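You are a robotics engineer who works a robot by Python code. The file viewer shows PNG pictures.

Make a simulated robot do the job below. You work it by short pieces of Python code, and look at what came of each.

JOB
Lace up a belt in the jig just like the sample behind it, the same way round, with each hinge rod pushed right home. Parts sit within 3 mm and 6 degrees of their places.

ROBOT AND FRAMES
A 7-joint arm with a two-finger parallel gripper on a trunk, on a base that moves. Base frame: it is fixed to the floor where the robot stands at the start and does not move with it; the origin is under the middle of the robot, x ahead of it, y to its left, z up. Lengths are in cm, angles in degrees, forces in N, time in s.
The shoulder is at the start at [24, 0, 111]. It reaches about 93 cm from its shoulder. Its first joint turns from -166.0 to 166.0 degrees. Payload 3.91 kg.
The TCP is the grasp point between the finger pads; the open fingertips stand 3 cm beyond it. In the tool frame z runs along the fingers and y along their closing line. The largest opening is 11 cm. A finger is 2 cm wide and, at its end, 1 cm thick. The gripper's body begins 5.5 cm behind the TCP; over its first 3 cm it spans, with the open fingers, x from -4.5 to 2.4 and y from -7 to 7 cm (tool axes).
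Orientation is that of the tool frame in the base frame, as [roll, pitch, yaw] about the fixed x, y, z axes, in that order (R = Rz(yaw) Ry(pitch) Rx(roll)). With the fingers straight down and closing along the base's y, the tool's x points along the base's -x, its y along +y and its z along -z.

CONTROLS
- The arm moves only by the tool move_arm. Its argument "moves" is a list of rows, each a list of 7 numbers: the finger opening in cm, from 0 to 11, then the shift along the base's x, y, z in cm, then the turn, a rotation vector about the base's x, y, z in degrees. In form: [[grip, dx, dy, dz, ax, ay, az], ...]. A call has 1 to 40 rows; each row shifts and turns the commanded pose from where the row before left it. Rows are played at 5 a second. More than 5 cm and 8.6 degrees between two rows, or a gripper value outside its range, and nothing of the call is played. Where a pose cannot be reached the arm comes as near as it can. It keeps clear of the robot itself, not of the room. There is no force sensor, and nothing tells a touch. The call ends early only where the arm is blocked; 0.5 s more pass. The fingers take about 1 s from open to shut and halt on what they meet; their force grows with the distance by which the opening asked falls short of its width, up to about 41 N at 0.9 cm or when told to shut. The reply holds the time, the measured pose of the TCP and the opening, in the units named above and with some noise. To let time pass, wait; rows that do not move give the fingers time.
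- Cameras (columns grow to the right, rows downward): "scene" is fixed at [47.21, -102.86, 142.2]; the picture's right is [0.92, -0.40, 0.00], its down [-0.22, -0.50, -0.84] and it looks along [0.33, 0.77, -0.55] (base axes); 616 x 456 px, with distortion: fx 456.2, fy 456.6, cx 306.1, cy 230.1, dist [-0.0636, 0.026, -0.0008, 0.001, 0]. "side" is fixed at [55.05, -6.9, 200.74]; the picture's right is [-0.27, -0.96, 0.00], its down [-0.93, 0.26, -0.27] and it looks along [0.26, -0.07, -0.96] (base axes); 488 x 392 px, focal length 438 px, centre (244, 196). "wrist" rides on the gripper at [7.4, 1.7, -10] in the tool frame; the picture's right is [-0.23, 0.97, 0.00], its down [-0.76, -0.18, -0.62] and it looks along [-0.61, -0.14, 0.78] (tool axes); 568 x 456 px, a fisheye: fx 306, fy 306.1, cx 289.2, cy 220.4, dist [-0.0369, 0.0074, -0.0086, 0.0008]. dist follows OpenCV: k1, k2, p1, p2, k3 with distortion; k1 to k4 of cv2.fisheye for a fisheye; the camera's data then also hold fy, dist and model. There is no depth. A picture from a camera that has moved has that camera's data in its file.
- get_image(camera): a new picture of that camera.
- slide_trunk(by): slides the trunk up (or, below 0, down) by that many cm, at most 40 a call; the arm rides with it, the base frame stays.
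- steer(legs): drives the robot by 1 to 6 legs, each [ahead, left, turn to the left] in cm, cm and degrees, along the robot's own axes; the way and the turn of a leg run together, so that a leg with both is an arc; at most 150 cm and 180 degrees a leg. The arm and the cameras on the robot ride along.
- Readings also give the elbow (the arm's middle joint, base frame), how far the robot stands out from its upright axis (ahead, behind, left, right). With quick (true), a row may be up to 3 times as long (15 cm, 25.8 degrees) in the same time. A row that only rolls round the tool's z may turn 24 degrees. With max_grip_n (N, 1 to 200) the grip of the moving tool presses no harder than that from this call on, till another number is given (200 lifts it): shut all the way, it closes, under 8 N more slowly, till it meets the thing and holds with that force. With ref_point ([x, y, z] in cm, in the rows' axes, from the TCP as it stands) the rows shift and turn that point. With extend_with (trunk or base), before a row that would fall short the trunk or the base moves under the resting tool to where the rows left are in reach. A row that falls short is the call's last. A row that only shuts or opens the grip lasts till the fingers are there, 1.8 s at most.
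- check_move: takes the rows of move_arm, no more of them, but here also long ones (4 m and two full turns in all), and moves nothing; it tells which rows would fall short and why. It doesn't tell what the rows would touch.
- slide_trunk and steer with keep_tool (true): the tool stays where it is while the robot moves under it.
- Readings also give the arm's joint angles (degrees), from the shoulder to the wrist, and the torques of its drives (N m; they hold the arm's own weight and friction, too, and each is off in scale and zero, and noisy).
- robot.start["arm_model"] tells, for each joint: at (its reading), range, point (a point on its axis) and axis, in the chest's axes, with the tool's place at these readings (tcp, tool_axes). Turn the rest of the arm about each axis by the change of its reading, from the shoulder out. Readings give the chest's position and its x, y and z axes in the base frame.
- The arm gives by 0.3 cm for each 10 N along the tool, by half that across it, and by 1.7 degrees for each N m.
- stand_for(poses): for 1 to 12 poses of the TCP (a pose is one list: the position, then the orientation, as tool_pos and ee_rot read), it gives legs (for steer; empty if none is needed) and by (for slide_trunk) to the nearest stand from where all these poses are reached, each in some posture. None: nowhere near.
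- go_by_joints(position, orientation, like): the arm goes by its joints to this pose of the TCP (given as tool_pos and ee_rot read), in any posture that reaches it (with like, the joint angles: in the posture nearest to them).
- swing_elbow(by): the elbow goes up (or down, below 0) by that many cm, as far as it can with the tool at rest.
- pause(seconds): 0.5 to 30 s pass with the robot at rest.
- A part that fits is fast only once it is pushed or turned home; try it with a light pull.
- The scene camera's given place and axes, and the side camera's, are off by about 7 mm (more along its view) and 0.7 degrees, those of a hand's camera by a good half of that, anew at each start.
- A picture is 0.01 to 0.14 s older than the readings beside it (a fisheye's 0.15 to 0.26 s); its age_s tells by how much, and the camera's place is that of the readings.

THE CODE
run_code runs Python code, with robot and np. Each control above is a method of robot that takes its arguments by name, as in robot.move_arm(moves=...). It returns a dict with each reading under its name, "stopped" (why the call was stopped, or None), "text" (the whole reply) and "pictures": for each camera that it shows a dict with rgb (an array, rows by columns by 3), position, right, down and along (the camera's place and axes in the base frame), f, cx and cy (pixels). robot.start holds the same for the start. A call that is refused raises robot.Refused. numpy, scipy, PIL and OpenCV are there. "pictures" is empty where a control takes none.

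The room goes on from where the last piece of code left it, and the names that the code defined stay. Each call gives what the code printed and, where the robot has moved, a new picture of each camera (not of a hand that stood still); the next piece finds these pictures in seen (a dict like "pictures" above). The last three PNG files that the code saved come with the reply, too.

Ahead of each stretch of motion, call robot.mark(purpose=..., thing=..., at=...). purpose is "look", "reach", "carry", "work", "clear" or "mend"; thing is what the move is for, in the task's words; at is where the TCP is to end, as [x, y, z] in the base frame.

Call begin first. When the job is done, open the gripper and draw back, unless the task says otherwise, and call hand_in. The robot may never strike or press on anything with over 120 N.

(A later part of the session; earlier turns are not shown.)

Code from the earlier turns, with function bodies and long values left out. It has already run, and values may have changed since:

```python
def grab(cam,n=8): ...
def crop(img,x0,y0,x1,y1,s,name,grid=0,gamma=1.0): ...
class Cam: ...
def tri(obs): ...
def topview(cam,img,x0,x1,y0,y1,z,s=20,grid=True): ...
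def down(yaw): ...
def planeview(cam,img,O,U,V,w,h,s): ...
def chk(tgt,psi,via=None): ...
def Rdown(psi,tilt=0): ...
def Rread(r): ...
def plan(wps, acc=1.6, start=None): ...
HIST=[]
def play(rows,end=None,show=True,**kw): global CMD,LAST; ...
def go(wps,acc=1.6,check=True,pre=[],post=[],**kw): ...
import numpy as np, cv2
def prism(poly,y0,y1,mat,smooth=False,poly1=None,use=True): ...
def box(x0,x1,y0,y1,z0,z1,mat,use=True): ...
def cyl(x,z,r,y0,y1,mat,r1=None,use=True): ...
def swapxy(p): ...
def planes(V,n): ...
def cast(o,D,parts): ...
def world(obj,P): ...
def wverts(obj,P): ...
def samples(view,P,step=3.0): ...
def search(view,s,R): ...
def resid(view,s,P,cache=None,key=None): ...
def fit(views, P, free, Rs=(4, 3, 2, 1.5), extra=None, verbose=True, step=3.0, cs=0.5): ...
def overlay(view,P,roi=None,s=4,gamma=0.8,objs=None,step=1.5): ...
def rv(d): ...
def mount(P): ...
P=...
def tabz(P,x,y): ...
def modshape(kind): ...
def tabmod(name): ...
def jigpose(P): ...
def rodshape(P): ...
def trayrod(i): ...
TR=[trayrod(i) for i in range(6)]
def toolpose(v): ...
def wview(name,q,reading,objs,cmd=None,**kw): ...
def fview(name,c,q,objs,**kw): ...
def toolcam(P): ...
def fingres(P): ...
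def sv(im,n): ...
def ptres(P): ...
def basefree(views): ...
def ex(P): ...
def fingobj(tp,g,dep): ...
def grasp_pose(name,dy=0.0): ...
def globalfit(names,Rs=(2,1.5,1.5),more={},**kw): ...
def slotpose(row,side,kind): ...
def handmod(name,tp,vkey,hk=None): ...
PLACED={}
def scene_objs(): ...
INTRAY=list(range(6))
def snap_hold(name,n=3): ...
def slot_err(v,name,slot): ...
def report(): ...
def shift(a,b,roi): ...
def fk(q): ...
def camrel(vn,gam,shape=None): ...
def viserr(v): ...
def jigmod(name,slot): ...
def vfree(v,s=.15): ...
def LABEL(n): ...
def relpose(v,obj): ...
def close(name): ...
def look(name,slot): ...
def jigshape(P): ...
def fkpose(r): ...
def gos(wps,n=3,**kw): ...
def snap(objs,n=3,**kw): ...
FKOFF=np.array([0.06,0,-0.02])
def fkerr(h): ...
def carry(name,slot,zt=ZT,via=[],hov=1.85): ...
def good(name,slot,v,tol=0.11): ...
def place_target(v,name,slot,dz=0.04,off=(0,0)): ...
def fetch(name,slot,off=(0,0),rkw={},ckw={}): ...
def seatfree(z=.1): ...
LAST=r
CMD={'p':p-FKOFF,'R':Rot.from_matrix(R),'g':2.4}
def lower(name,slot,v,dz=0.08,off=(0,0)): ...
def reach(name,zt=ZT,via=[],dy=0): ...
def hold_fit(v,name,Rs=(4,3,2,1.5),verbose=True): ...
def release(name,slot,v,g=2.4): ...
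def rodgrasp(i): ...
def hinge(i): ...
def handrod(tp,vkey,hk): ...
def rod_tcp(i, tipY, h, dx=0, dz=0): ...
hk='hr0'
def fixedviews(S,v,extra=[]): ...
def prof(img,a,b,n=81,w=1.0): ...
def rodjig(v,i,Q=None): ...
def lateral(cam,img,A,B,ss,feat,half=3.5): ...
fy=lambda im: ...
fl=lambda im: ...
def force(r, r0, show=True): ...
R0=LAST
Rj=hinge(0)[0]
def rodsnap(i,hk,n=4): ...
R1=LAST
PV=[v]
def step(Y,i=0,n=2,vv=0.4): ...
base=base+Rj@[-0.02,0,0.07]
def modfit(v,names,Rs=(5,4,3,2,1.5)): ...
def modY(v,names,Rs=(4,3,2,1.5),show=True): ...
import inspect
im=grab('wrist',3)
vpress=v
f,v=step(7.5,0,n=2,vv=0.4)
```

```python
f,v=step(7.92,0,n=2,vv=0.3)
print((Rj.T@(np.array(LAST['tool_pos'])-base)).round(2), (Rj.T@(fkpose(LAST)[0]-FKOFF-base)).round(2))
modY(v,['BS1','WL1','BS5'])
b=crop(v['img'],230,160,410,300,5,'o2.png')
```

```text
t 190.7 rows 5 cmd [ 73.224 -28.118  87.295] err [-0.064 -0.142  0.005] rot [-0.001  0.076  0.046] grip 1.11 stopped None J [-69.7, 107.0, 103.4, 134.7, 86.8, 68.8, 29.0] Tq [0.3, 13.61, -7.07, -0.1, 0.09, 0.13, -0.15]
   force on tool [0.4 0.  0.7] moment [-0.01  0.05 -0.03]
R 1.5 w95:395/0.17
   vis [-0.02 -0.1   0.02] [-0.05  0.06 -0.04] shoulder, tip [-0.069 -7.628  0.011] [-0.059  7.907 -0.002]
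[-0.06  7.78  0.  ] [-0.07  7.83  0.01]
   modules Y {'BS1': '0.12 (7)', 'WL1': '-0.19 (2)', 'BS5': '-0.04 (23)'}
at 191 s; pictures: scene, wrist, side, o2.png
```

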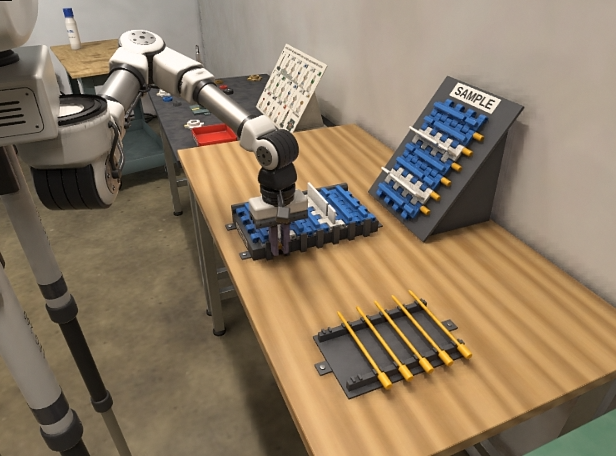

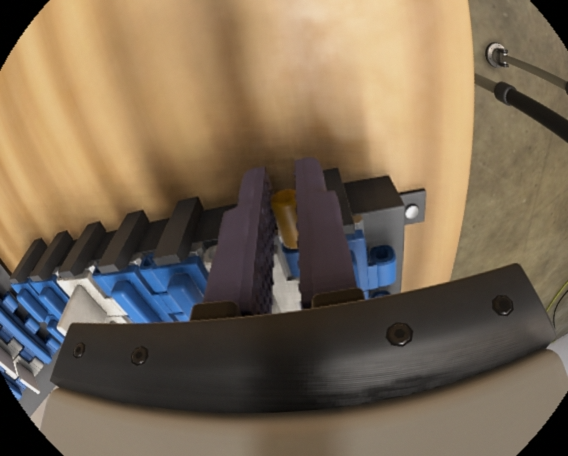

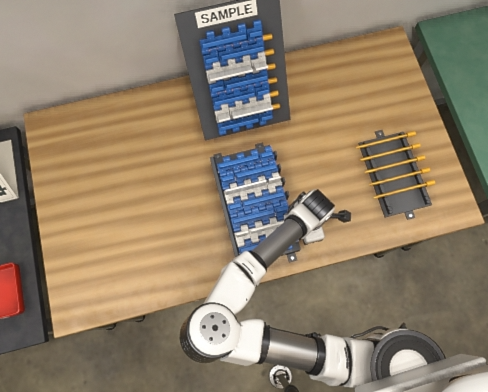

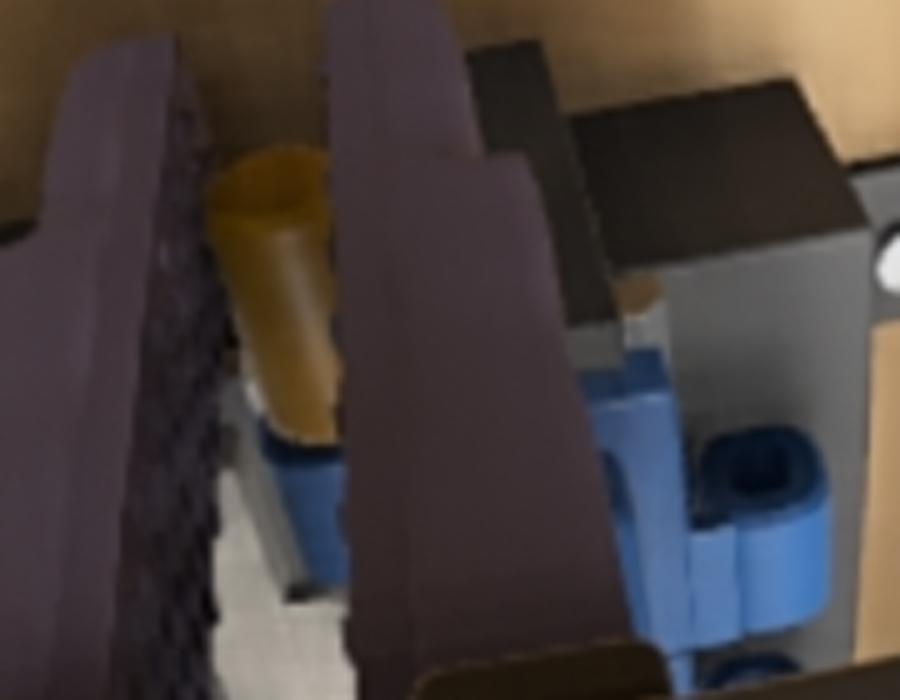

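```python
from PIL import Image
ims=[]
for w in PV[-7:]:
    a=np.clip(w['img'][225:285,268:312],0,255).astype(np.uint8)
    a=cv2.resize(a,None,fx=6,fy=6,interpolation=cv2.INTER_CUBIC)
    a=(255*(a/255.)**0.7).astype(np.uint8)
    y=(Rj.T@(w['cmd']['p']-base))[1]
    cv2.putText(a,'%.2f %.2f'%(y,rodjig(w,0)[0][1]),(5,20),0,0.6,(255,255,255),2)
    ims.append(a)
Image.fromarray(np.vstack([np.hstack(ims[:4]),np.hstack(ims[4:]+[0*ims[0]])])).save('o.png')
for w in PV[-7:]:
    pr=w['img'][240:265,291:296].astype(float).mean(1)
    print(w['name'],(pr[:,2]).round().astype(int)[4:20],(pr[:,0]).round().astype(int)[4:14])
```

```text
w89 [36 36 35 35 36 44 59 58 45 32 26 26 33 44 51 66] [ 98  99 100 101 102 102 102  82  53  29]
w90 [36 36 35 35 37 47 61 56 44 61 79 88 90 90 90 92] [92 92 94 95 96 98 94 64 30 32]
w91 [34 34 34 34 36 45 58 50 35 45 54 70 86 91 93 92] [93 94 93 93 94 95 91 59 21 13]
w92 [35 34 34 33 35 44 60 57 46 57 75 84 86 87 88 88] [91 91 92 92 92 92 88 61 29 26]
w93 [35 33 37 49 50 25 24 52 78 91 93 94 94 92 91 90] [108 108 111 112  92  38  11  22  37  44]
w94 [36 35 40 54 59 38 36 33 26 28 33 39 44 53 80 98] [110 110 111 113 101  63  47  32  15  11]
w95 [35 35 41 54 54 24 22 35 51 77 92 98 98 96 96 97] [104 104 105 107  87  34  13  13  20  37]
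at 191 s; pictures: o.png
```

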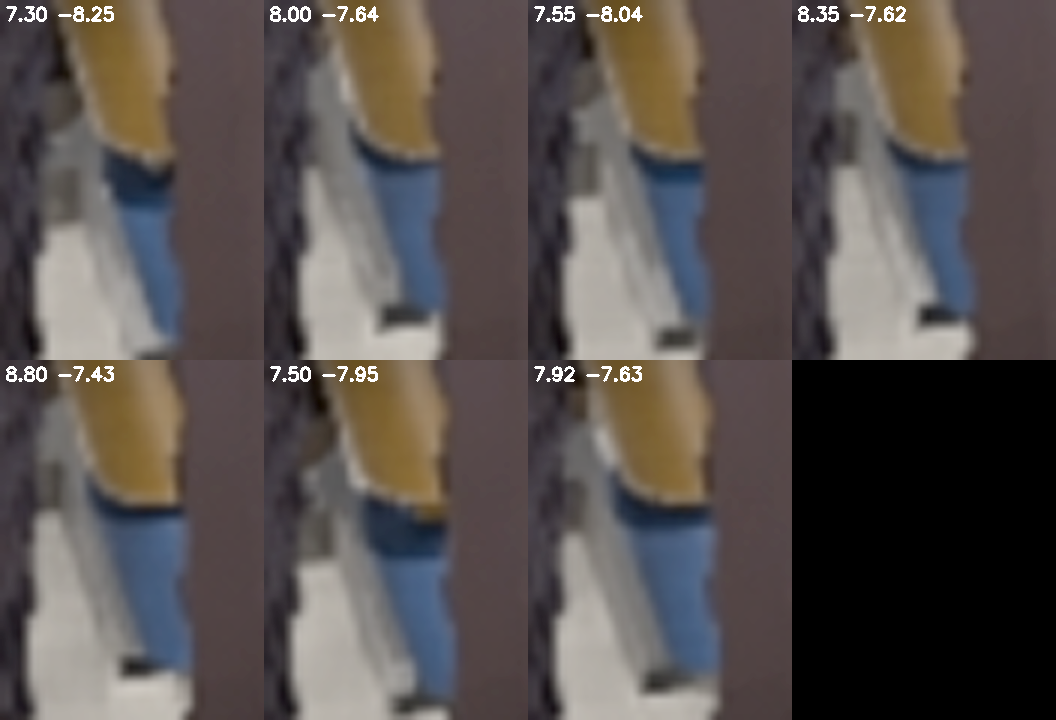

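```python
f,v=step(8.07,0,n=2,vv=0.3)
modY(v,['BS1','BS5'])
def band(ws,i,name='o.png'):
    ims=[]
    for w in ws:
        a=np.clip(w['img'][180:290,258:322],0,255).astype(np.uint8)
        a=cv2.resize(a,None,fx=5,fy=5,interpolation=cv2.INTER_CUBIC)
        a=(255*(a/255.)**0.7).astype(np.uint8)
        cv2.putText(a,'%s %.2f'%(w['name'],rodjig(w,i)[0][1]),(5,20),0,0.6,(255,255,255),2)
        ims.append(a)
        pr=w['img'][240:265,291:296].astype(float).mean(1)
        print(w['name'],(pr[:,2]).round().astype(int)[4:20],(pr[:,0]).round().astype(int)[4:14])
    Image.fromarray(np.hstack(ims)).save(name)
band([PV[-5],PV[-4],PV[-2],PV[-1]],0)
```

```text
t 191.6 rows 4 cmd [ 73.226 -27.969  87.295] err [ 0.074 -0.031  0.025] rot [-0.101  0.077  0.146] grip 1.11 stopped None J [-69.9, 107.0, 103.4, 134.5, 86.6, 68.8, 29.3] Tq [-0.07, 13.19, -7.55, -1.15, 0.32, 0.38, -0.14]
   force on tool [-0.5 -1.5 -0.5] moment [-0.03 -0.01 -0.02]
R 1.5 w96:411/0.17
   vis [ 0.05 -0.09  0.02] [-0.13  0.12  0.07] shoulder, tip [ 0.    -7.467  0.006] [-0.018  8.068 -0.028]
   modules Y {'BS1': '0.14 (7)', 'BS5': '-0.02 (23)'}
w92 [35 34 34 33 35 44 60 57 46 57 75 84 86 87 88 88] [91 91 92 92 92 92 88 61 29 26]
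w93 [35 33 37 49 50 25 24 52 78 91 93 94 94 92 91 90] [108 108 111 112  92  38  11  22  37  44]
w95 [35 35 41 54 54 24 22 35 51 77 92 98 98 96 96 97] [104 104 105 107  87  34  13  13  20  37]
w96 [35 34 40 54 55 25 20 54 84 94 96 97 97 96 96 95] [107 107 108 110  89  35   9  26  44  47]
at 192 s; pictures: scene, wrist, side, o.png
```

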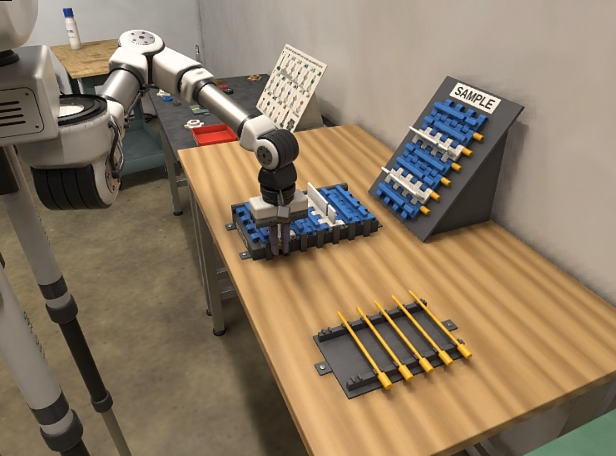

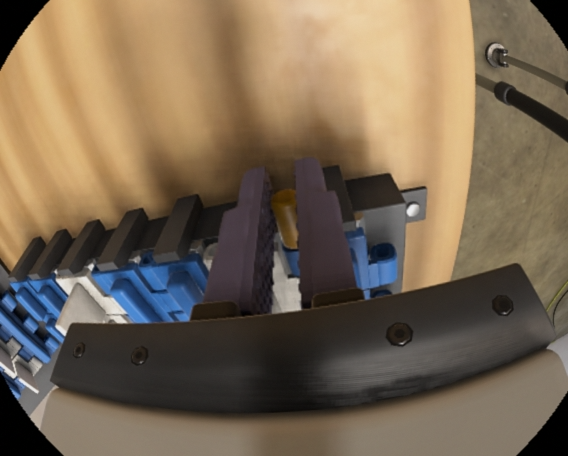

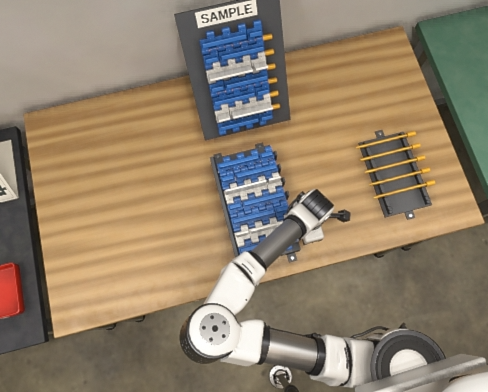

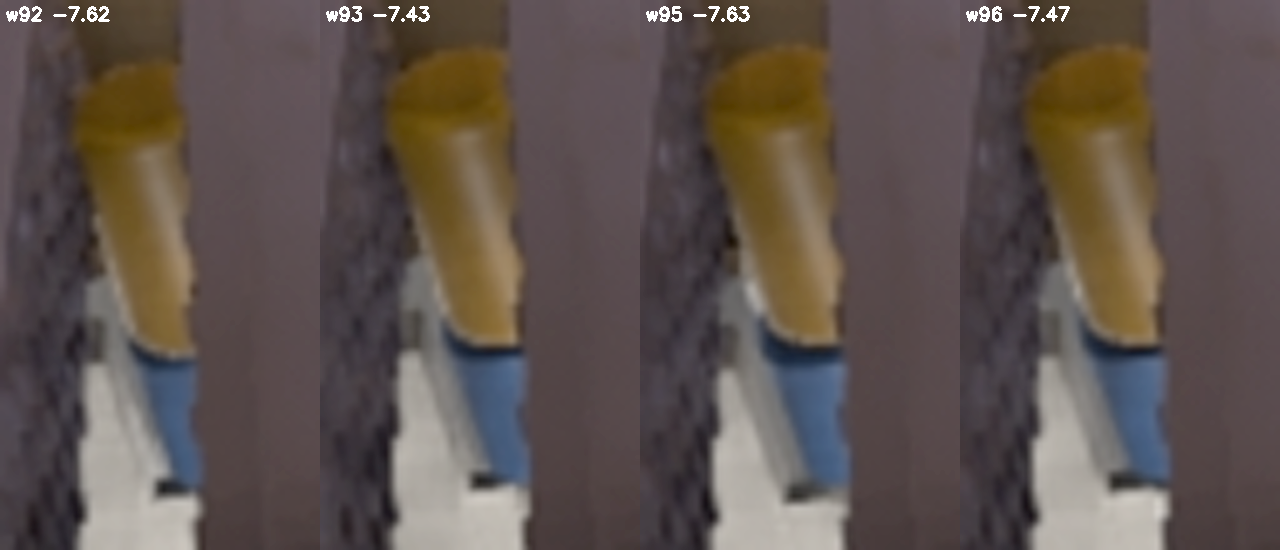

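```python
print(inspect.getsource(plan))
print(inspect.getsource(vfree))
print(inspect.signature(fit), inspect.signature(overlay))
for i in range(6):
    gp,gR=rodgrasp(i); print(i,gp,gR.as_euler('xyz',degrees=True), rod_tcp(i,-11,P['hr0'])[0])
print(P['hr0'],P['rs'],[k for k in P if k.startswith('r') or k.startswith('t')])
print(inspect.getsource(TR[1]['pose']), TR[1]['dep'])
```

```text
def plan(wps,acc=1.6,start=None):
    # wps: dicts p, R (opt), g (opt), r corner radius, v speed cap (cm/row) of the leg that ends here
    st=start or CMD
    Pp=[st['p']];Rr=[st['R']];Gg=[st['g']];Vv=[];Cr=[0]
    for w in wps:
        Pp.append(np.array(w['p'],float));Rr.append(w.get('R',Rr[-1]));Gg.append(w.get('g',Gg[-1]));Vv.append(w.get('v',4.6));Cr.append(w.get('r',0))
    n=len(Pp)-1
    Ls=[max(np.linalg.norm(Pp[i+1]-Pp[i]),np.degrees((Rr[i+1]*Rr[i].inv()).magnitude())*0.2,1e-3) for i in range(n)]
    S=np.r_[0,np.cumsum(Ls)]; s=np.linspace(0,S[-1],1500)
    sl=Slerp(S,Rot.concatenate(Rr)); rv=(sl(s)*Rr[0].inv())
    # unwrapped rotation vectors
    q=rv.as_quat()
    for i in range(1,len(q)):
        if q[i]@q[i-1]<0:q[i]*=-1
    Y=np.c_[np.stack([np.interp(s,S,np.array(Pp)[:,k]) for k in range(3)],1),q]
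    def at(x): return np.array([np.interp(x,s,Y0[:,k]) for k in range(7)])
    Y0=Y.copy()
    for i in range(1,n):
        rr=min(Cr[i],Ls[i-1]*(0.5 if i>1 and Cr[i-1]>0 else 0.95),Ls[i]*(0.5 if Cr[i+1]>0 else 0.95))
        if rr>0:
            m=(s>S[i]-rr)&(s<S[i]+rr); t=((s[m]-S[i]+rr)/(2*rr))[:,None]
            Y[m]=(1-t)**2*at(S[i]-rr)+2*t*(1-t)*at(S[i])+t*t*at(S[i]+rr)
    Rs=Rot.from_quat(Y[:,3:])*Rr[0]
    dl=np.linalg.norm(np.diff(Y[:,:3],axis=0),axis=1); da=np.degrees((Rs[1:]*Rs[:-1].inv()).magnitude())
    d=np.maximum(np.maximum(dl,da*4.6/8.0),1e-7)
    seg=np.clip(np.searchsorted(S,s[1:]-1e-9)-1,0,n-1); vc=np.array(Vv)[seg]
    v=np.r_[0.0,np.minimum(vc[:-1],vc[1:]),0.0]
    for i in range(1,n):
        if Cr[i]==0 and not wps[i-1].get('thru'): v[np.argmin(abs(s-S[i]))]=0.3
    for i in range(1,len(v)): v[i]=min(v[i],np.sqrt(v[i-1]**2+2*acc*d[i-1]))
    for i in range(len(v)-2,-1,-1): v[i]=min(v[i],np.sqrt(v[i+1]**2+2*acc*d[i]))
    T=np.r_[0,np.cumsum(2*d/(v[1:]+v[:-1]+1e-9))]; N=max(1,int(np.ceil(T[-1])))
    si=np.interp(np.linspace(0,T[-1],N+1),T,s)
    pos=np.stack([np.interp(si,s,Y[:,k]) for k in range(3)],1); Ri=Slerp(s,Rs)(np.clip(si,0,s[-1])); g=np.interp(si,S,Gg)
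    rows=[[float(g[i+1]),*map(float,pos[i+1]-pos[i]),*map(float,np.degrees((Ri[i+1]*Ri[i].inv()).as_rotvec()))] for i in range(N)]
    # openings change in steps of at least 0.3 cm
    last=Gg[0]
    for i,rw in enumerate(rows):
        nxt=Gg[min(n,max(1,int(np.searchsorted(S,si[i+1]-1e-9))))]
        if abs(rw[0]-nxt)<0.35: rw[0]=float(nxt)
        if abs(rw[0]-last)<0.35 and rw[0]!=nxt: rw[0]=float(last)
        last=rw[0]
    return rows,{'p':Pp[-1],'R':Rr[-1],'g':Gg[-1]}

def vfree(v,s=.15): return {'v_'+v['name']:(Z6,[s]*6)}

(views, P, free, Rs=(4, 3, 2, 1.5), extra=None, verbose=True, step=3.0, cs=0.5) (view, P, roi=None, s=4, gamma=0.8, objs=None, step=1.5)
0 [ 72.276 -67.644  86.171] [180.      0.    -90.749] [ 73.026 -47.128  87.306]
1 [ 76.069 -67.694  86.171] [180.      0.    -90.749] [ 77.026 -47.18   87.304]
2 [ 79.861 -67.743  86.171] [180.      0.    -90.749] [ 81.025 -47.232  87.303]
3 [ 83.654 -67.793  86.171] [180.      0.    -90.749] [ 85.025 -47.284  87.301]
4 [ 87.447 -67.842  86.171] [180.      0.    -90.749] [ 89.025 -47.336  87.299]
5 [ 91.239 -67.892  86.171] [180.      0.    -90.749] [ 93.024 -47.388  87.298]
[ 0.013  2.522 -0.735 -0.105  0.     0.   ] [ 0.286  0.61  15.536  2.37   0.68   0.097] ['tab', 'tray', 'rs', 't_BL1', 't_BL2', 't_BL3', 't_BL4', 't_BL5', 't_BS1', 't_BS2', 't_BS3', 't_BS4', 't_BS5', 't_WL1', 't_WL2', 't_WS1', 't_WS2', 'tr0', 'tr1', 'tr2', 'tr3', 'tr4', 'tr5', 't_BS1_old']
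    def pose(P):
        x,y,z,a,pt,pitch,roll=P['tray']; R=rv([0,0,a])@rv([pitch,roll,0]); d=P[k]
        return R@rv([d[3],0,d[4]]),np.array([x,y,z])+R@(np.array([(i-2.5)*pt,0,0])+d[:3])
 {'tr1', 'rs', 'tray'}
at 192 s; pictures: none, as the robot has not moved
```

```python
def leave_and_hover(i):
    p0=CMD['p'].copy(); Rj,_=hinge(0)
    back=p0+Rj@[0,-2.0,0.3]
    robot.mark(purpose='clear',thing='hinge rod',at=[float(x) for x in p0+Rj@[0,-4,2.5]])
    play([[2.4,0,0,0,0,0,0]],show=False)
    gp,gR=rodgrasp(i)
    robot.mark(purpose='reach',thing='hinge rod',at=[float(x) for x in gp])
    hov=gp+[0,0,3.0]
    gos([dict(p=p0+Rj@[0,-1.5,0.2],r=1.2,v=1.6),dict(p=p0+Rj@[0,-5,4.0],r=3),dict(p=hov+[0,5,1.8],R=gR,r=4),dict(p=hov,R=gR)],n=3)
    v=snap(scene_objs(),4); v['skip']=list(PLACED)
    fit([v],P,vfree(v,.1)); print('vis',*viserr(v),'rod rel',relpose(v,TR[i]).round(3))
    return v
vh=leave_and_hover(1)
sv(overlay(vh,P,(60,60,460,330),3),'o.png')
```

```text
t 200.1 rows 16 cmd [ 76.069 -67.694  89.171] err [ 0.071 -0.256  0.149] rot [0.    0.    0.149] grip 2.45 stopped None J [-3.1, 103.0, 103.0, 100.1, 79.0, 75.2, -2.8] Tq [-0.08, 17.8, -9.2, -1.3, 0.2, 0.04, -0.04]
R 1.5 w97:285/0.18
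vis [-0.05 -0.32  0.06] [0.03 0.08 0.12] rod rel [ 0.056  2.902 -3.81  -0.033 -0.075 -0.117]
at 200 s; pictures: scene, wrist, side, o.png
```

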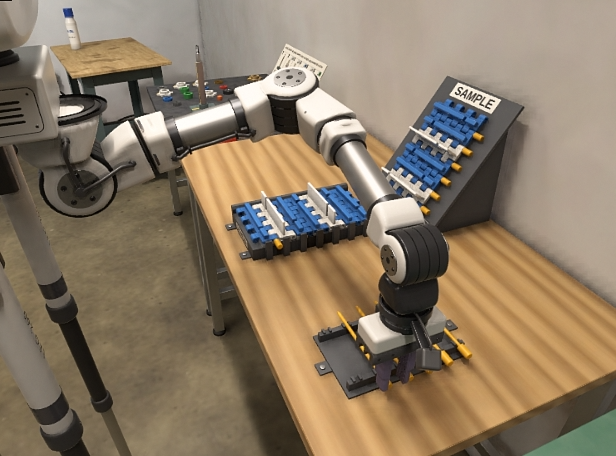

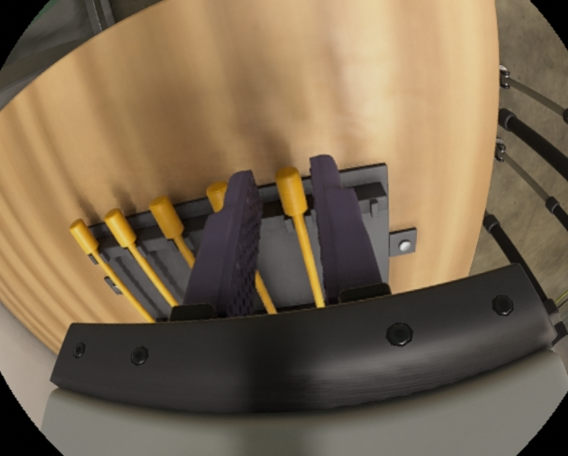

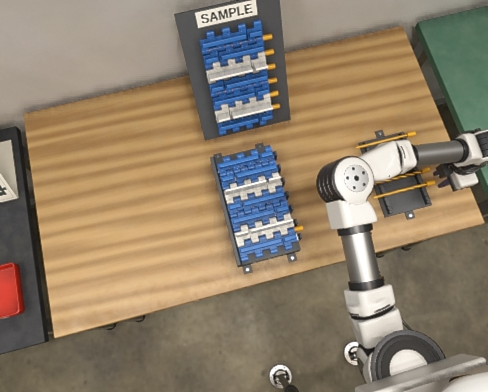

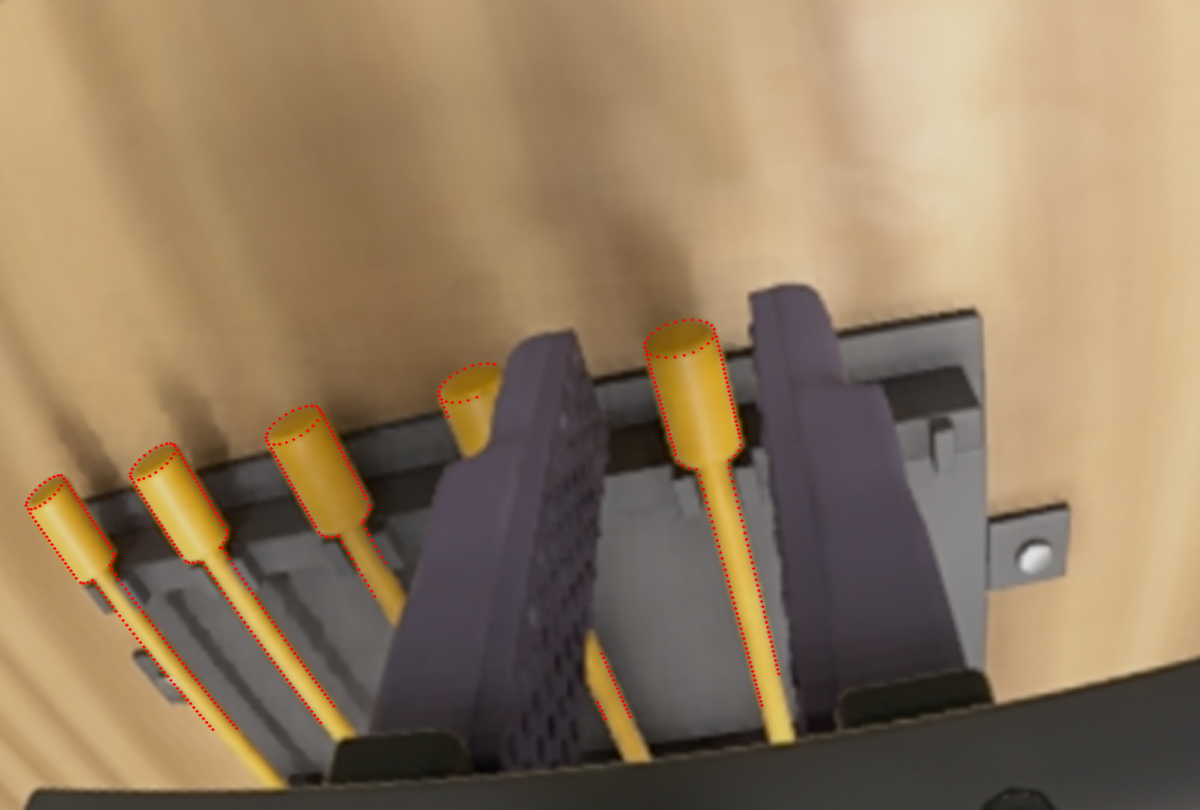

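```python
def descend(i,vh,k=0.9):
    gp,gR=rodgrasp(i); e,er=viserr(vh)
    gos([dict(p=gp-k*e,R=gR,v=1.6)],n=2,acc=1.2,check=False)
    v=snap(scene_objs(),4); v['skip']=list(PLACED)
    fit([v],P,vfree(v,.1)); rel=relpose(v,TR[i]); print('vis',*viserr(v),'rod rel',rel.round(3))
    return v,rel
vpre,rel=descend(1,vh)
def closerod(i,rel):
    global hk
    hk='hr%d'%i; P[hk]=rel.copy(); P[hk][[0,4,5]]=[0.013,0,0]
    play([[0,0,0,0,0,0,0]]); INTRAY.remove(i)
if abs(rel[1]-2.55)<0.16 and abs(rel[0])<0.25 and abs(rel[2]+0.75)<0.2:
    closerod(1,rel)
    vg=snap(scene_objs(),4); vg['objs'].insert(0,handrod(vg['tp'],'v_'+vg['name'],hk)); vg['skip']=['rod']+list(PLACED)
    fit([vg],P,vfree(vg,.1)); vg['skip']=[]; print('after closing',*viserr(vg),relpose(vg,TR[1]).round(3))
    sv(overlay(vg,P,(200,140,380,330),5),'o.png')
```

```text
t 201.4 rows 6 cmd [ 76.114 -67.406  86.117] err [ 0.156 -0.174  0.123] rot [0.    0.    0.149] grip 2.45 stopped None J [-3.0, 100.8, 105.6, 100.1, 81.6, 73.0, -2.9] Tq [-0.09, 18.13, -8.75, -0.65, 0.2, -0.01, -0.11]
R 1.5 w98:207/0.34
vis [ 0.21 -0.24  0.09] [0.02 0.08 0.05] rod rel [-0.25   2.532 -0.784 -0.018 -0.077 -0.048]
at 201 s; pictures: scene, wrist, side
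```

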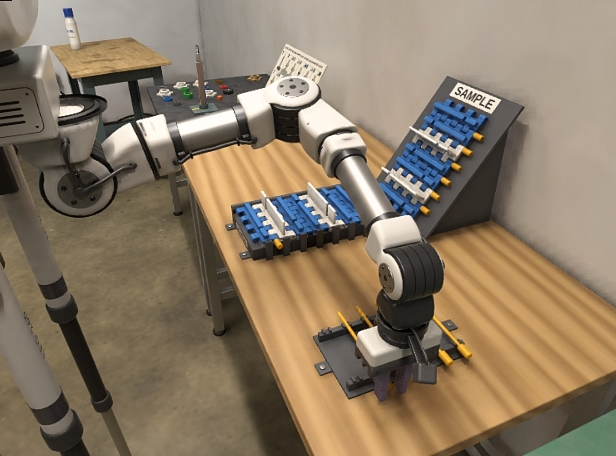

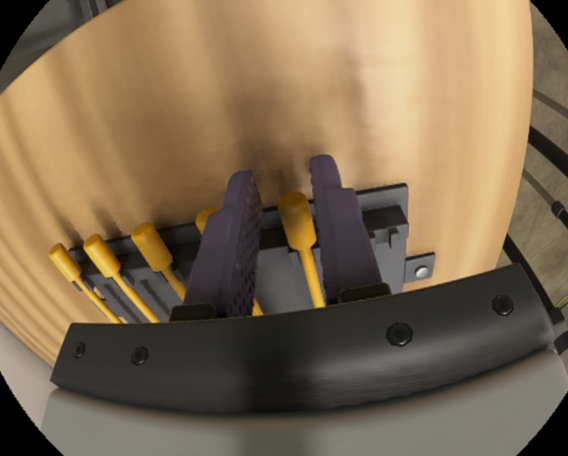

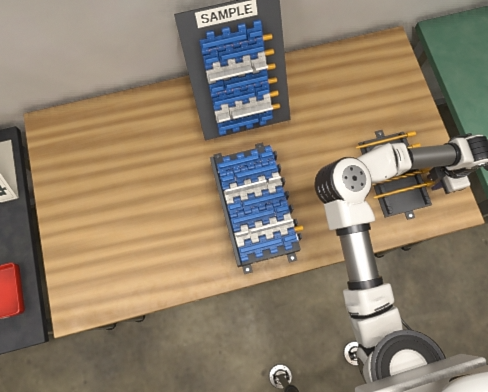

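```python
fit([vpre],P,vfree(vpre,.15),Rs=(6,4,3,2,1.5)); rel=relpose(vpre,TR[1]); print('vis',*viserr(vpre),'rod rel',rel.round(3), fkerr(HIST[-1]))
sv(overlay(vpre,P,(30,140,430,340),3),'o.png')
```

```text
R 1.5 w98:207/0.33
vis [ 0.21 -0.25  0.09] [0.02 0.08 0.05] rod rel [-0.254  2.54  -0.783 -0.02  -0.081 -0.047] (array([ 0.05, -0.22,  0.1 ]), array([ 0.04,  0.09, -0.02]))
at 201 s; pictures: o.png
```

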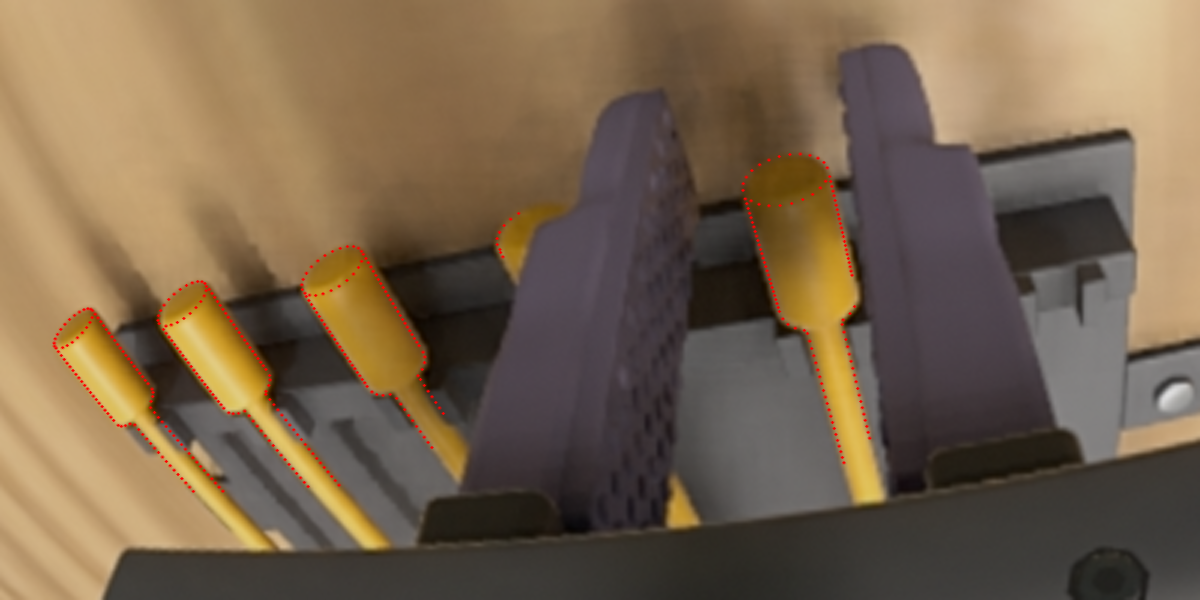

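```python
def closerod(i,rel):
    global hk
    hk='hr%d'%i; P[hk]=rel.copy(); P[hk][[0,4,5]]=[0.013,0,0]
    dx=rel[0]-0.013; dy=rel[1]-2.56 if abs(rel[1]-2.56)>0.1 else 0
    P[hk][1]-=dy
    pre=[[1.9,float(dx),float(dy),0,0,0,0]] if abs(dx)>0.1 or dy else []
    play(pre+[[0,0,0,0,0,0,0]]); INTRAY.remove(i)
    vg=snap(scene_objs(),4); vg['objs'].insert(0,handrod(vg['tp'],'v_'+vg['name'],hk)); vg['skip']=['rod']+list(PLACED)
    fit([vg],P,vfree(vg,.1)); vg['skip']=[]; print('after closing',*viserr(vg),relpose(vg,TR[i]).round(3),'in hand',P[hk])
    return vg
vg=closerod(1,rel)
sv(overlay(vg,P,(200,140,380,330),5),'o.png')
```

```text
t 202.3 rows 2 cmd [ 75.847 -67.406  86.117] err [ 0.063 -0.294 -0.007] rot [0.    0.    0.149] grip 1.14 stopped None J [-3.0, 100.9, 105.6, 100.5, 81.7, 72.9, -3.4] Tq [0.24, 17.44, -8.79, -1.45, 0.08, 0.1, -0.09]
R 1.5 w99:183/0.28
after closing [ 0.12 -0.23  0.1 ] [0.01 0.01 0.1 ] [ 0.112  2.524 -0.796 -0.011 -0.011 -0.104] in hand [ 0.013  2.54  -0.783 -0.02   0.     0.   ]
at 202 s; pictures: scene, wrist, side, o.png
```

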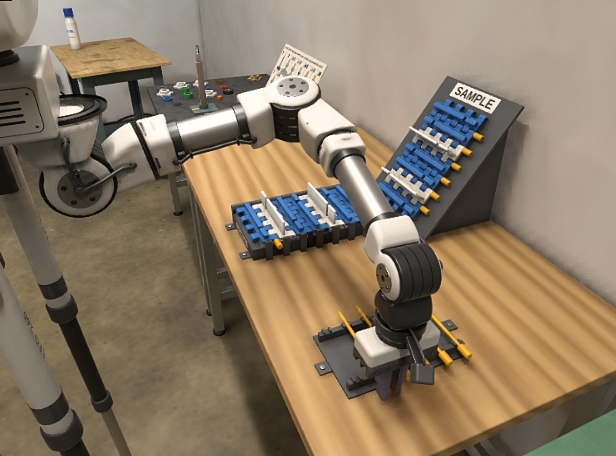

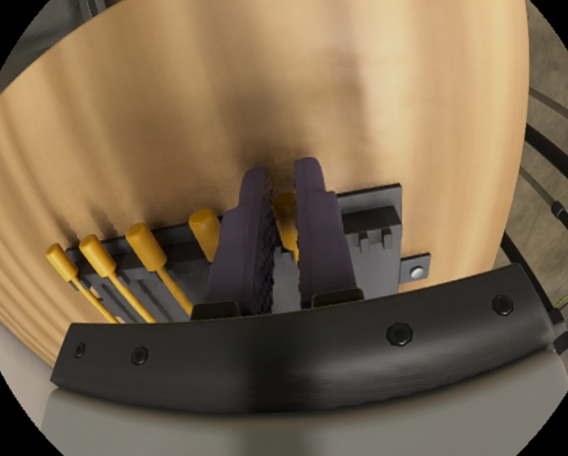

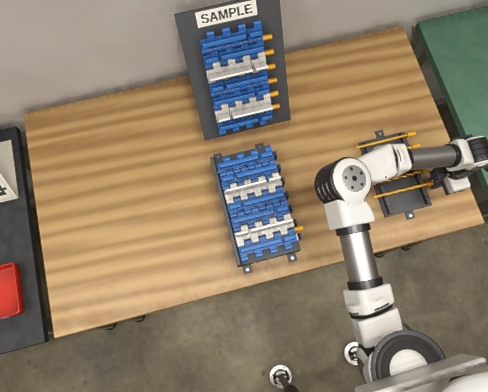

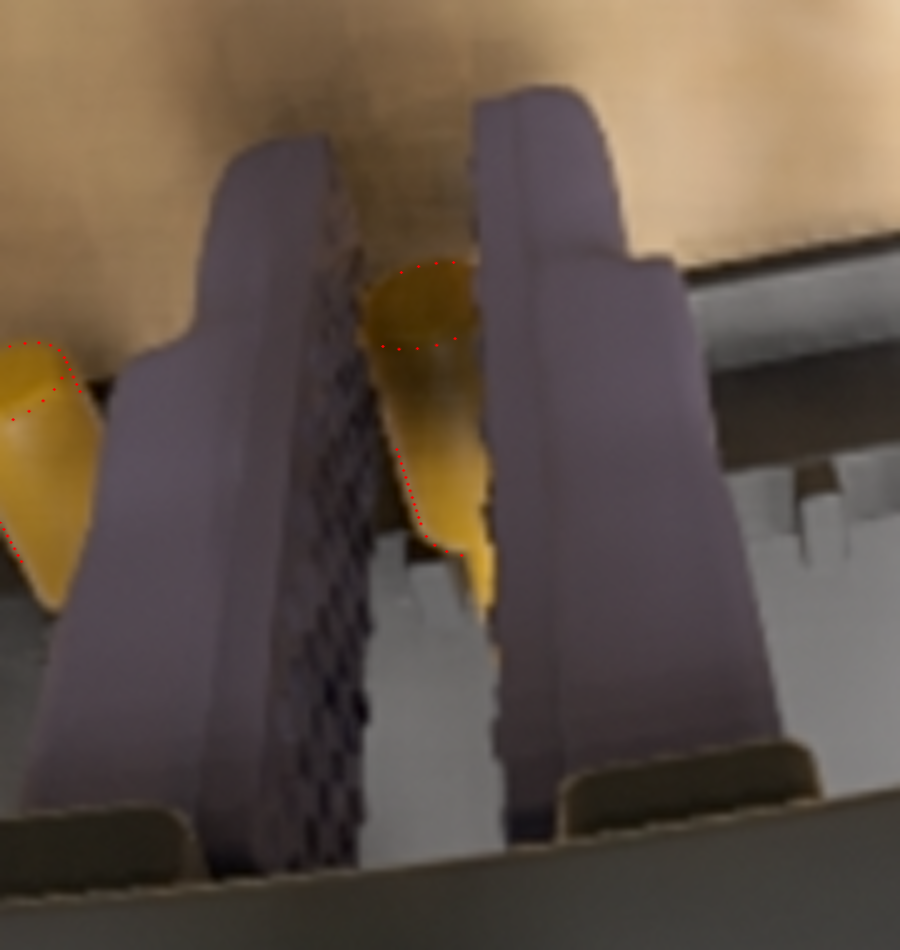

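```python
def carryrod(i,tipY=-10.3,comp=(0,0.1,-0.1)):
    global Rj
    Rj,_=hinge(i); tp_,tR=rod_tcp(i,tipY,P[hk]); tp_=tp_+np.array(comp); p0=CMD['p'].copy()
    robot.mark(purpose='carry',thing='hinge rod',at=[float(x) for x in tp_])
    z=tp_[2]+1.5
    gos([dict(p=[p0[0],p0[1],z],r=1.0,v=1.6),dict(p=tp_+Rj@[0,-3.2,1.5],R=tR,r=1.5,v=3.5),dict(p=tp_+Rj@[0,-1.2,0],r=1.0,v=1.6),dict(p=tp_,v=1.0)],n=3,acc=1.2)
    return rodsnap(i,hk)
vc=carryrod(1)
S={c:grab(c,6) for c in ['scene','side']}
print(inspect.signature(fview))
print(S['scene'].keys())
```

```text
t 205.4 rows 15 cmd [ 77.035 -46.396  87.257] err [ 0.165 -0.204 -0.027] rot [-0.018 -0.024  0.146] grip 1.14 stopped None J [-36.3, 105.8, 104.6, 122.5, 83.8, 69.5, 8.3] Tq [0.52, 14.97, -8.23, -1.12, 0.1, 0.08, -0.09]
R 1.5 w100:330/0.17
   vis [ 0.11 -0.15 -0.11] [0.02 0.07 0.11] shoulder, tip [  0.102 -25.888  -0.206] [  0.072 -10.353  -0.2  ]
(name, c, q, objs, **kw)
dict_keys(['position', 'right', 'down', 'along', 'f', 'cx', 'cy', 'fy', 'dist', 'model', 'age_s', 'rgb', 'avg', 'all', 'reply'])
at 205 s; pictures: scene, wrist, side
```

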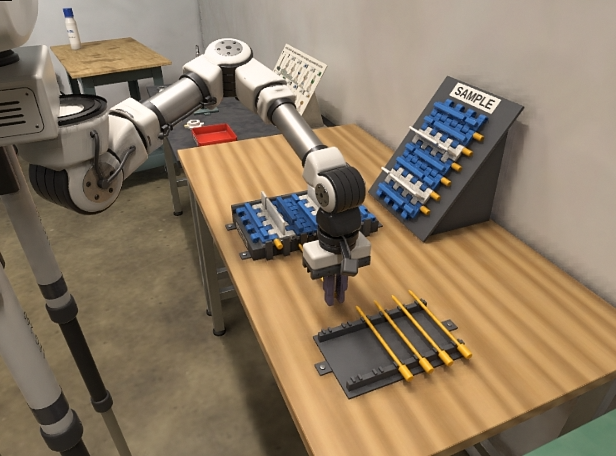

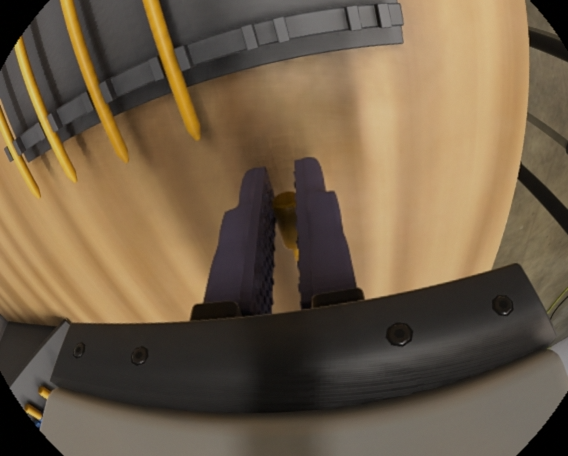

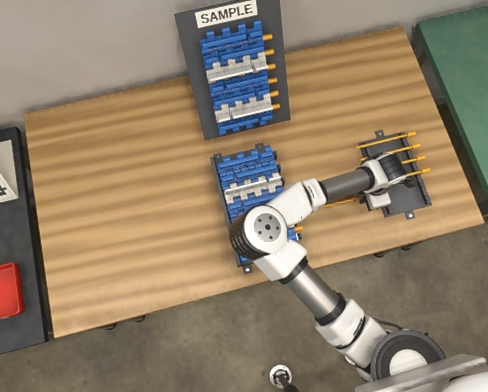

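```python
fs,fd=fixedviews(S,vc)
a=overlay(fs,P,(265,215,335,275),12); b=overlay(fd,P,(280,180,390,240),8)
sv(a,'o1.png'); sv(b,'o2.png')
crop(S['scene']['avg'],265,215,335,275,12,'o3.png')
print(fkerr(HIST[-1]))
```

```text
(array([ 0.07, -0.21, -0.14]), array([0.01, 0.09, 0.1 ]))
at 205 s; pictures: o1.png, o2.png, o3.png
```

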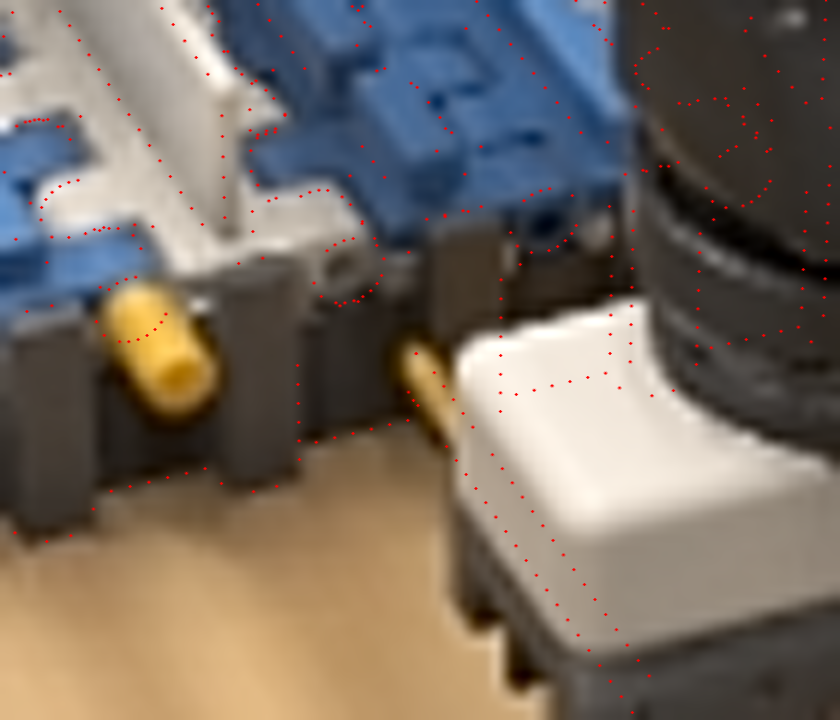

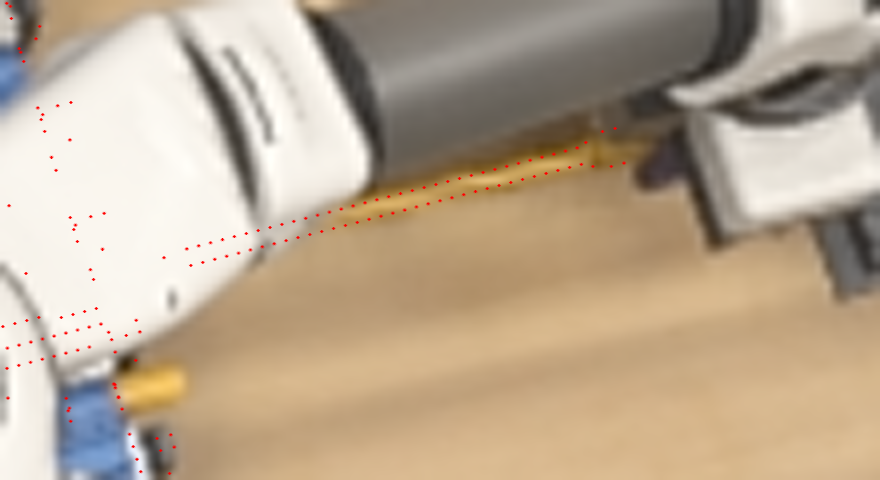

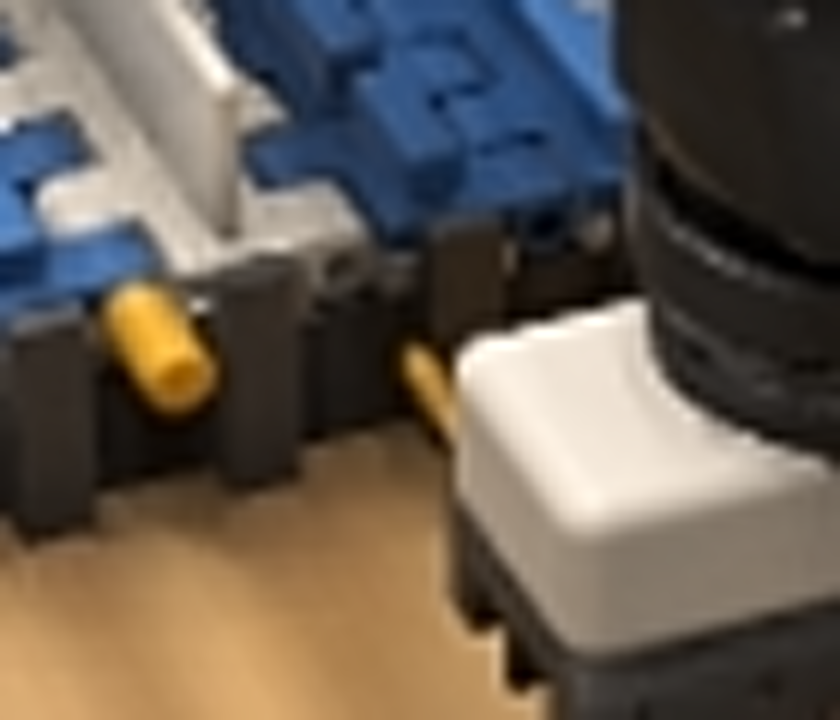

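```python
def setbase(v,i,dxb=0,dzb=0):
    global base,R0,Rj
    Rj,_=hinge(i); sh,tip=rodjig(v,i)
    base=CMD['p']+Rj@[-tip[0]+dxb,-tip[1],-tip[2]+dzb]; R0=LAST
setbase(vc,1,dxb=-0.03)
robot.mark(purpose='work',thing='hinge rod',at=[float(x) for x in base+Rj@[0,8.0,0]])
gos([dict(p=base+Rj@[0,-9.2,0],v=0.7,thru=True),dict(p=base+Rj@[0,-6.8,0],v=0.7)],n=1,acc=0.6,check=False)
f=force(LAST,R0); v1=rodsnap(1,hk)
S={c:grab(c,4) for c in ['scene','side']}
fs,fd=fixedviews(S,v1)
sv(overlay(fs,P,(265,215,335,275),12),'o1.png')
```

```text
t 207.1 rows 8 cmd [ 76.979 -42.843  87.456] err [-0.039 -0.297  0.074] rot [-0.118 -0.023  0.146] grip 1.14 stopped None J [-42.4, 106.8, 104.1, 125.2, 83.6, 69.0, 11.8] Tq [0.5, 14.03, -8.3, -0.34, 0.15, 0.08, -0.06]
   force on tool [0.5 0.1 1. ] moment [-0.01  0.08  0.04]
R 1.5 w101:120/0.17
   vis [-0.04 -0.22  0.1 ] [-0.1   0.08  0.13] shoulder, tip [ -0.15  -22.403   0.196] [-0.185 -6.867  0.168]
at 207 s; pictures: scene, wrist, side, o1.png
```

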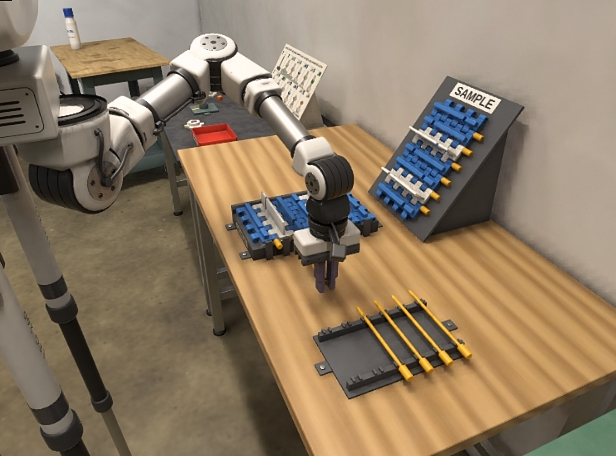

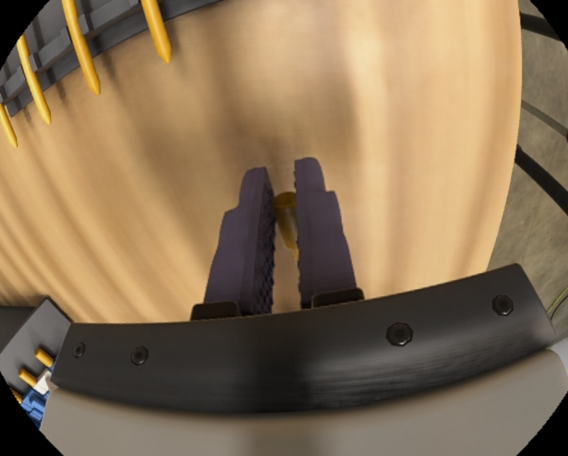

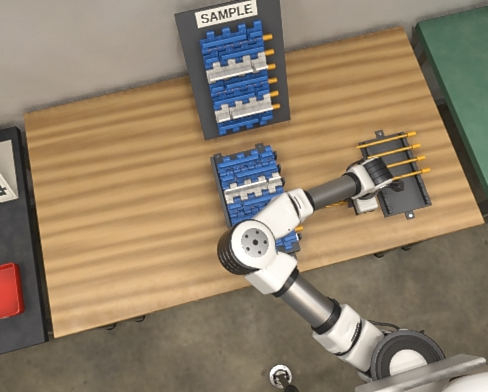

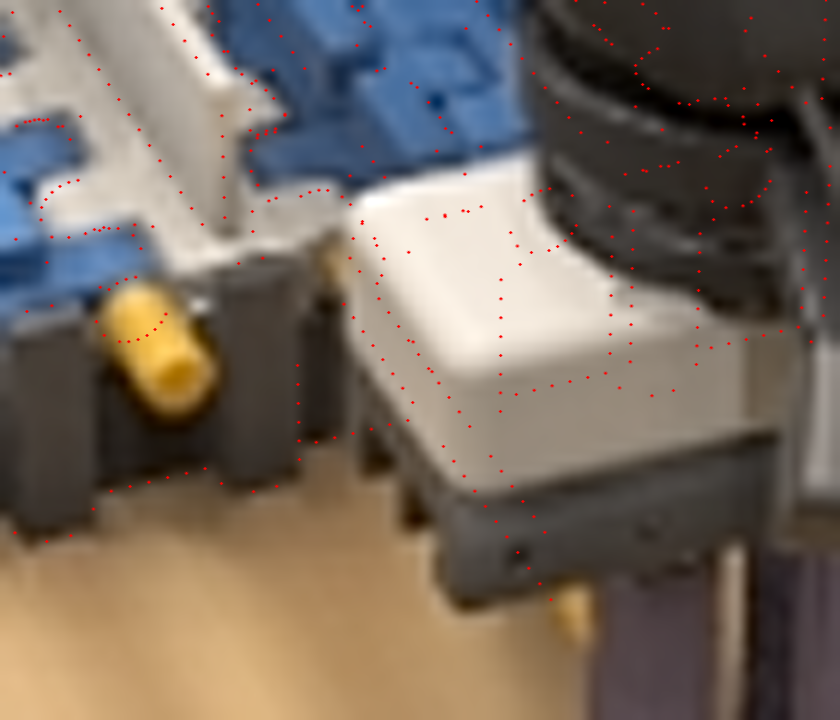

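```python
def nom(i,Y,dx=0,dz=0): return rod_tcp(i,Y,P[hk],dx,dz)[0]
gos([dict(p=nom(1,-5.2,0.0,-0.04),v=1.0,thru=True),dict(p=nom(1,-0.5,0.0,-0.06),v=1.2)],n=1,acc=0.7,check=False)
f=force(LAST,R0); print(fkerr(HIST[-1]))
if abs(f[1])<4:
    gos([dict(p=nom(1,6.8,0.0,-0.05),v=1.3)],n=2,acc=0.7,check=False)
    f=force(LAST,R0); print(fkerr(HIST[-1])); v2=rodsnap(1,hk); modY(v2,['BS1','WL1','BS5','BL4'])
    sv(overlay(v2,P,(150,140,450,330),4),'o1.png')
```

```text
t 209.0 rows 8 cmd [ 77.162 -36.697  87.296] err [ 0.058 -0.243 -0.006] rot [-0.118 -0.023  0.046] grip 1.14 stopped None J [-51.9, 107.5, 104.6, 127.0, 84.0, 68.2, 19.7] Tq [0.32, 13.82, -7.89, -0.94, 0.05, 0.14, 0.01]
   force on tool [ 0.4 -0.3  1.7] moment [ 0.03 -0.02  0.08]
(array([ 0.02, -0.25,  0.06]), array([0.04, 0.09, 0.05]))
t 211.1 rows 10 cmd [ 77.257 -29.398  87.306] err [-0.027 -0.092 -0.066] rot [0.083 0.075 0.146] grip 1.14 stopped None J [-63.0, 108.2, 105.0, 127.5, 83.8, 67.4, 30.5] Tq [0.41, 13.86, -8.32, -0.63, 0.13, 0.1, -0.1]
   force on tool [0.3 0.1 1. ] moment [-0.03  0.05 -0.  ]
(array([-0.06, -0.21,  0.  ]), array([-0.02,  0.08,  0.09]))
R 1.5 w102:430/0.21
   vis [ 0.   -0.18  0.02] [-0.02  0.08  0.05] shoulder, tip [-0.001 -8.911 -0.035] [-0.016  6.625 -0.041]
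   modules Y {'BS1': '0.15 (17)', 'WL1': '-0.28 (4)', 'BS5': '0.09 (2)', 'BL4': '-0.01 (18)'}
at 211 s; pictures: scene, wrist, side, o1.png
```

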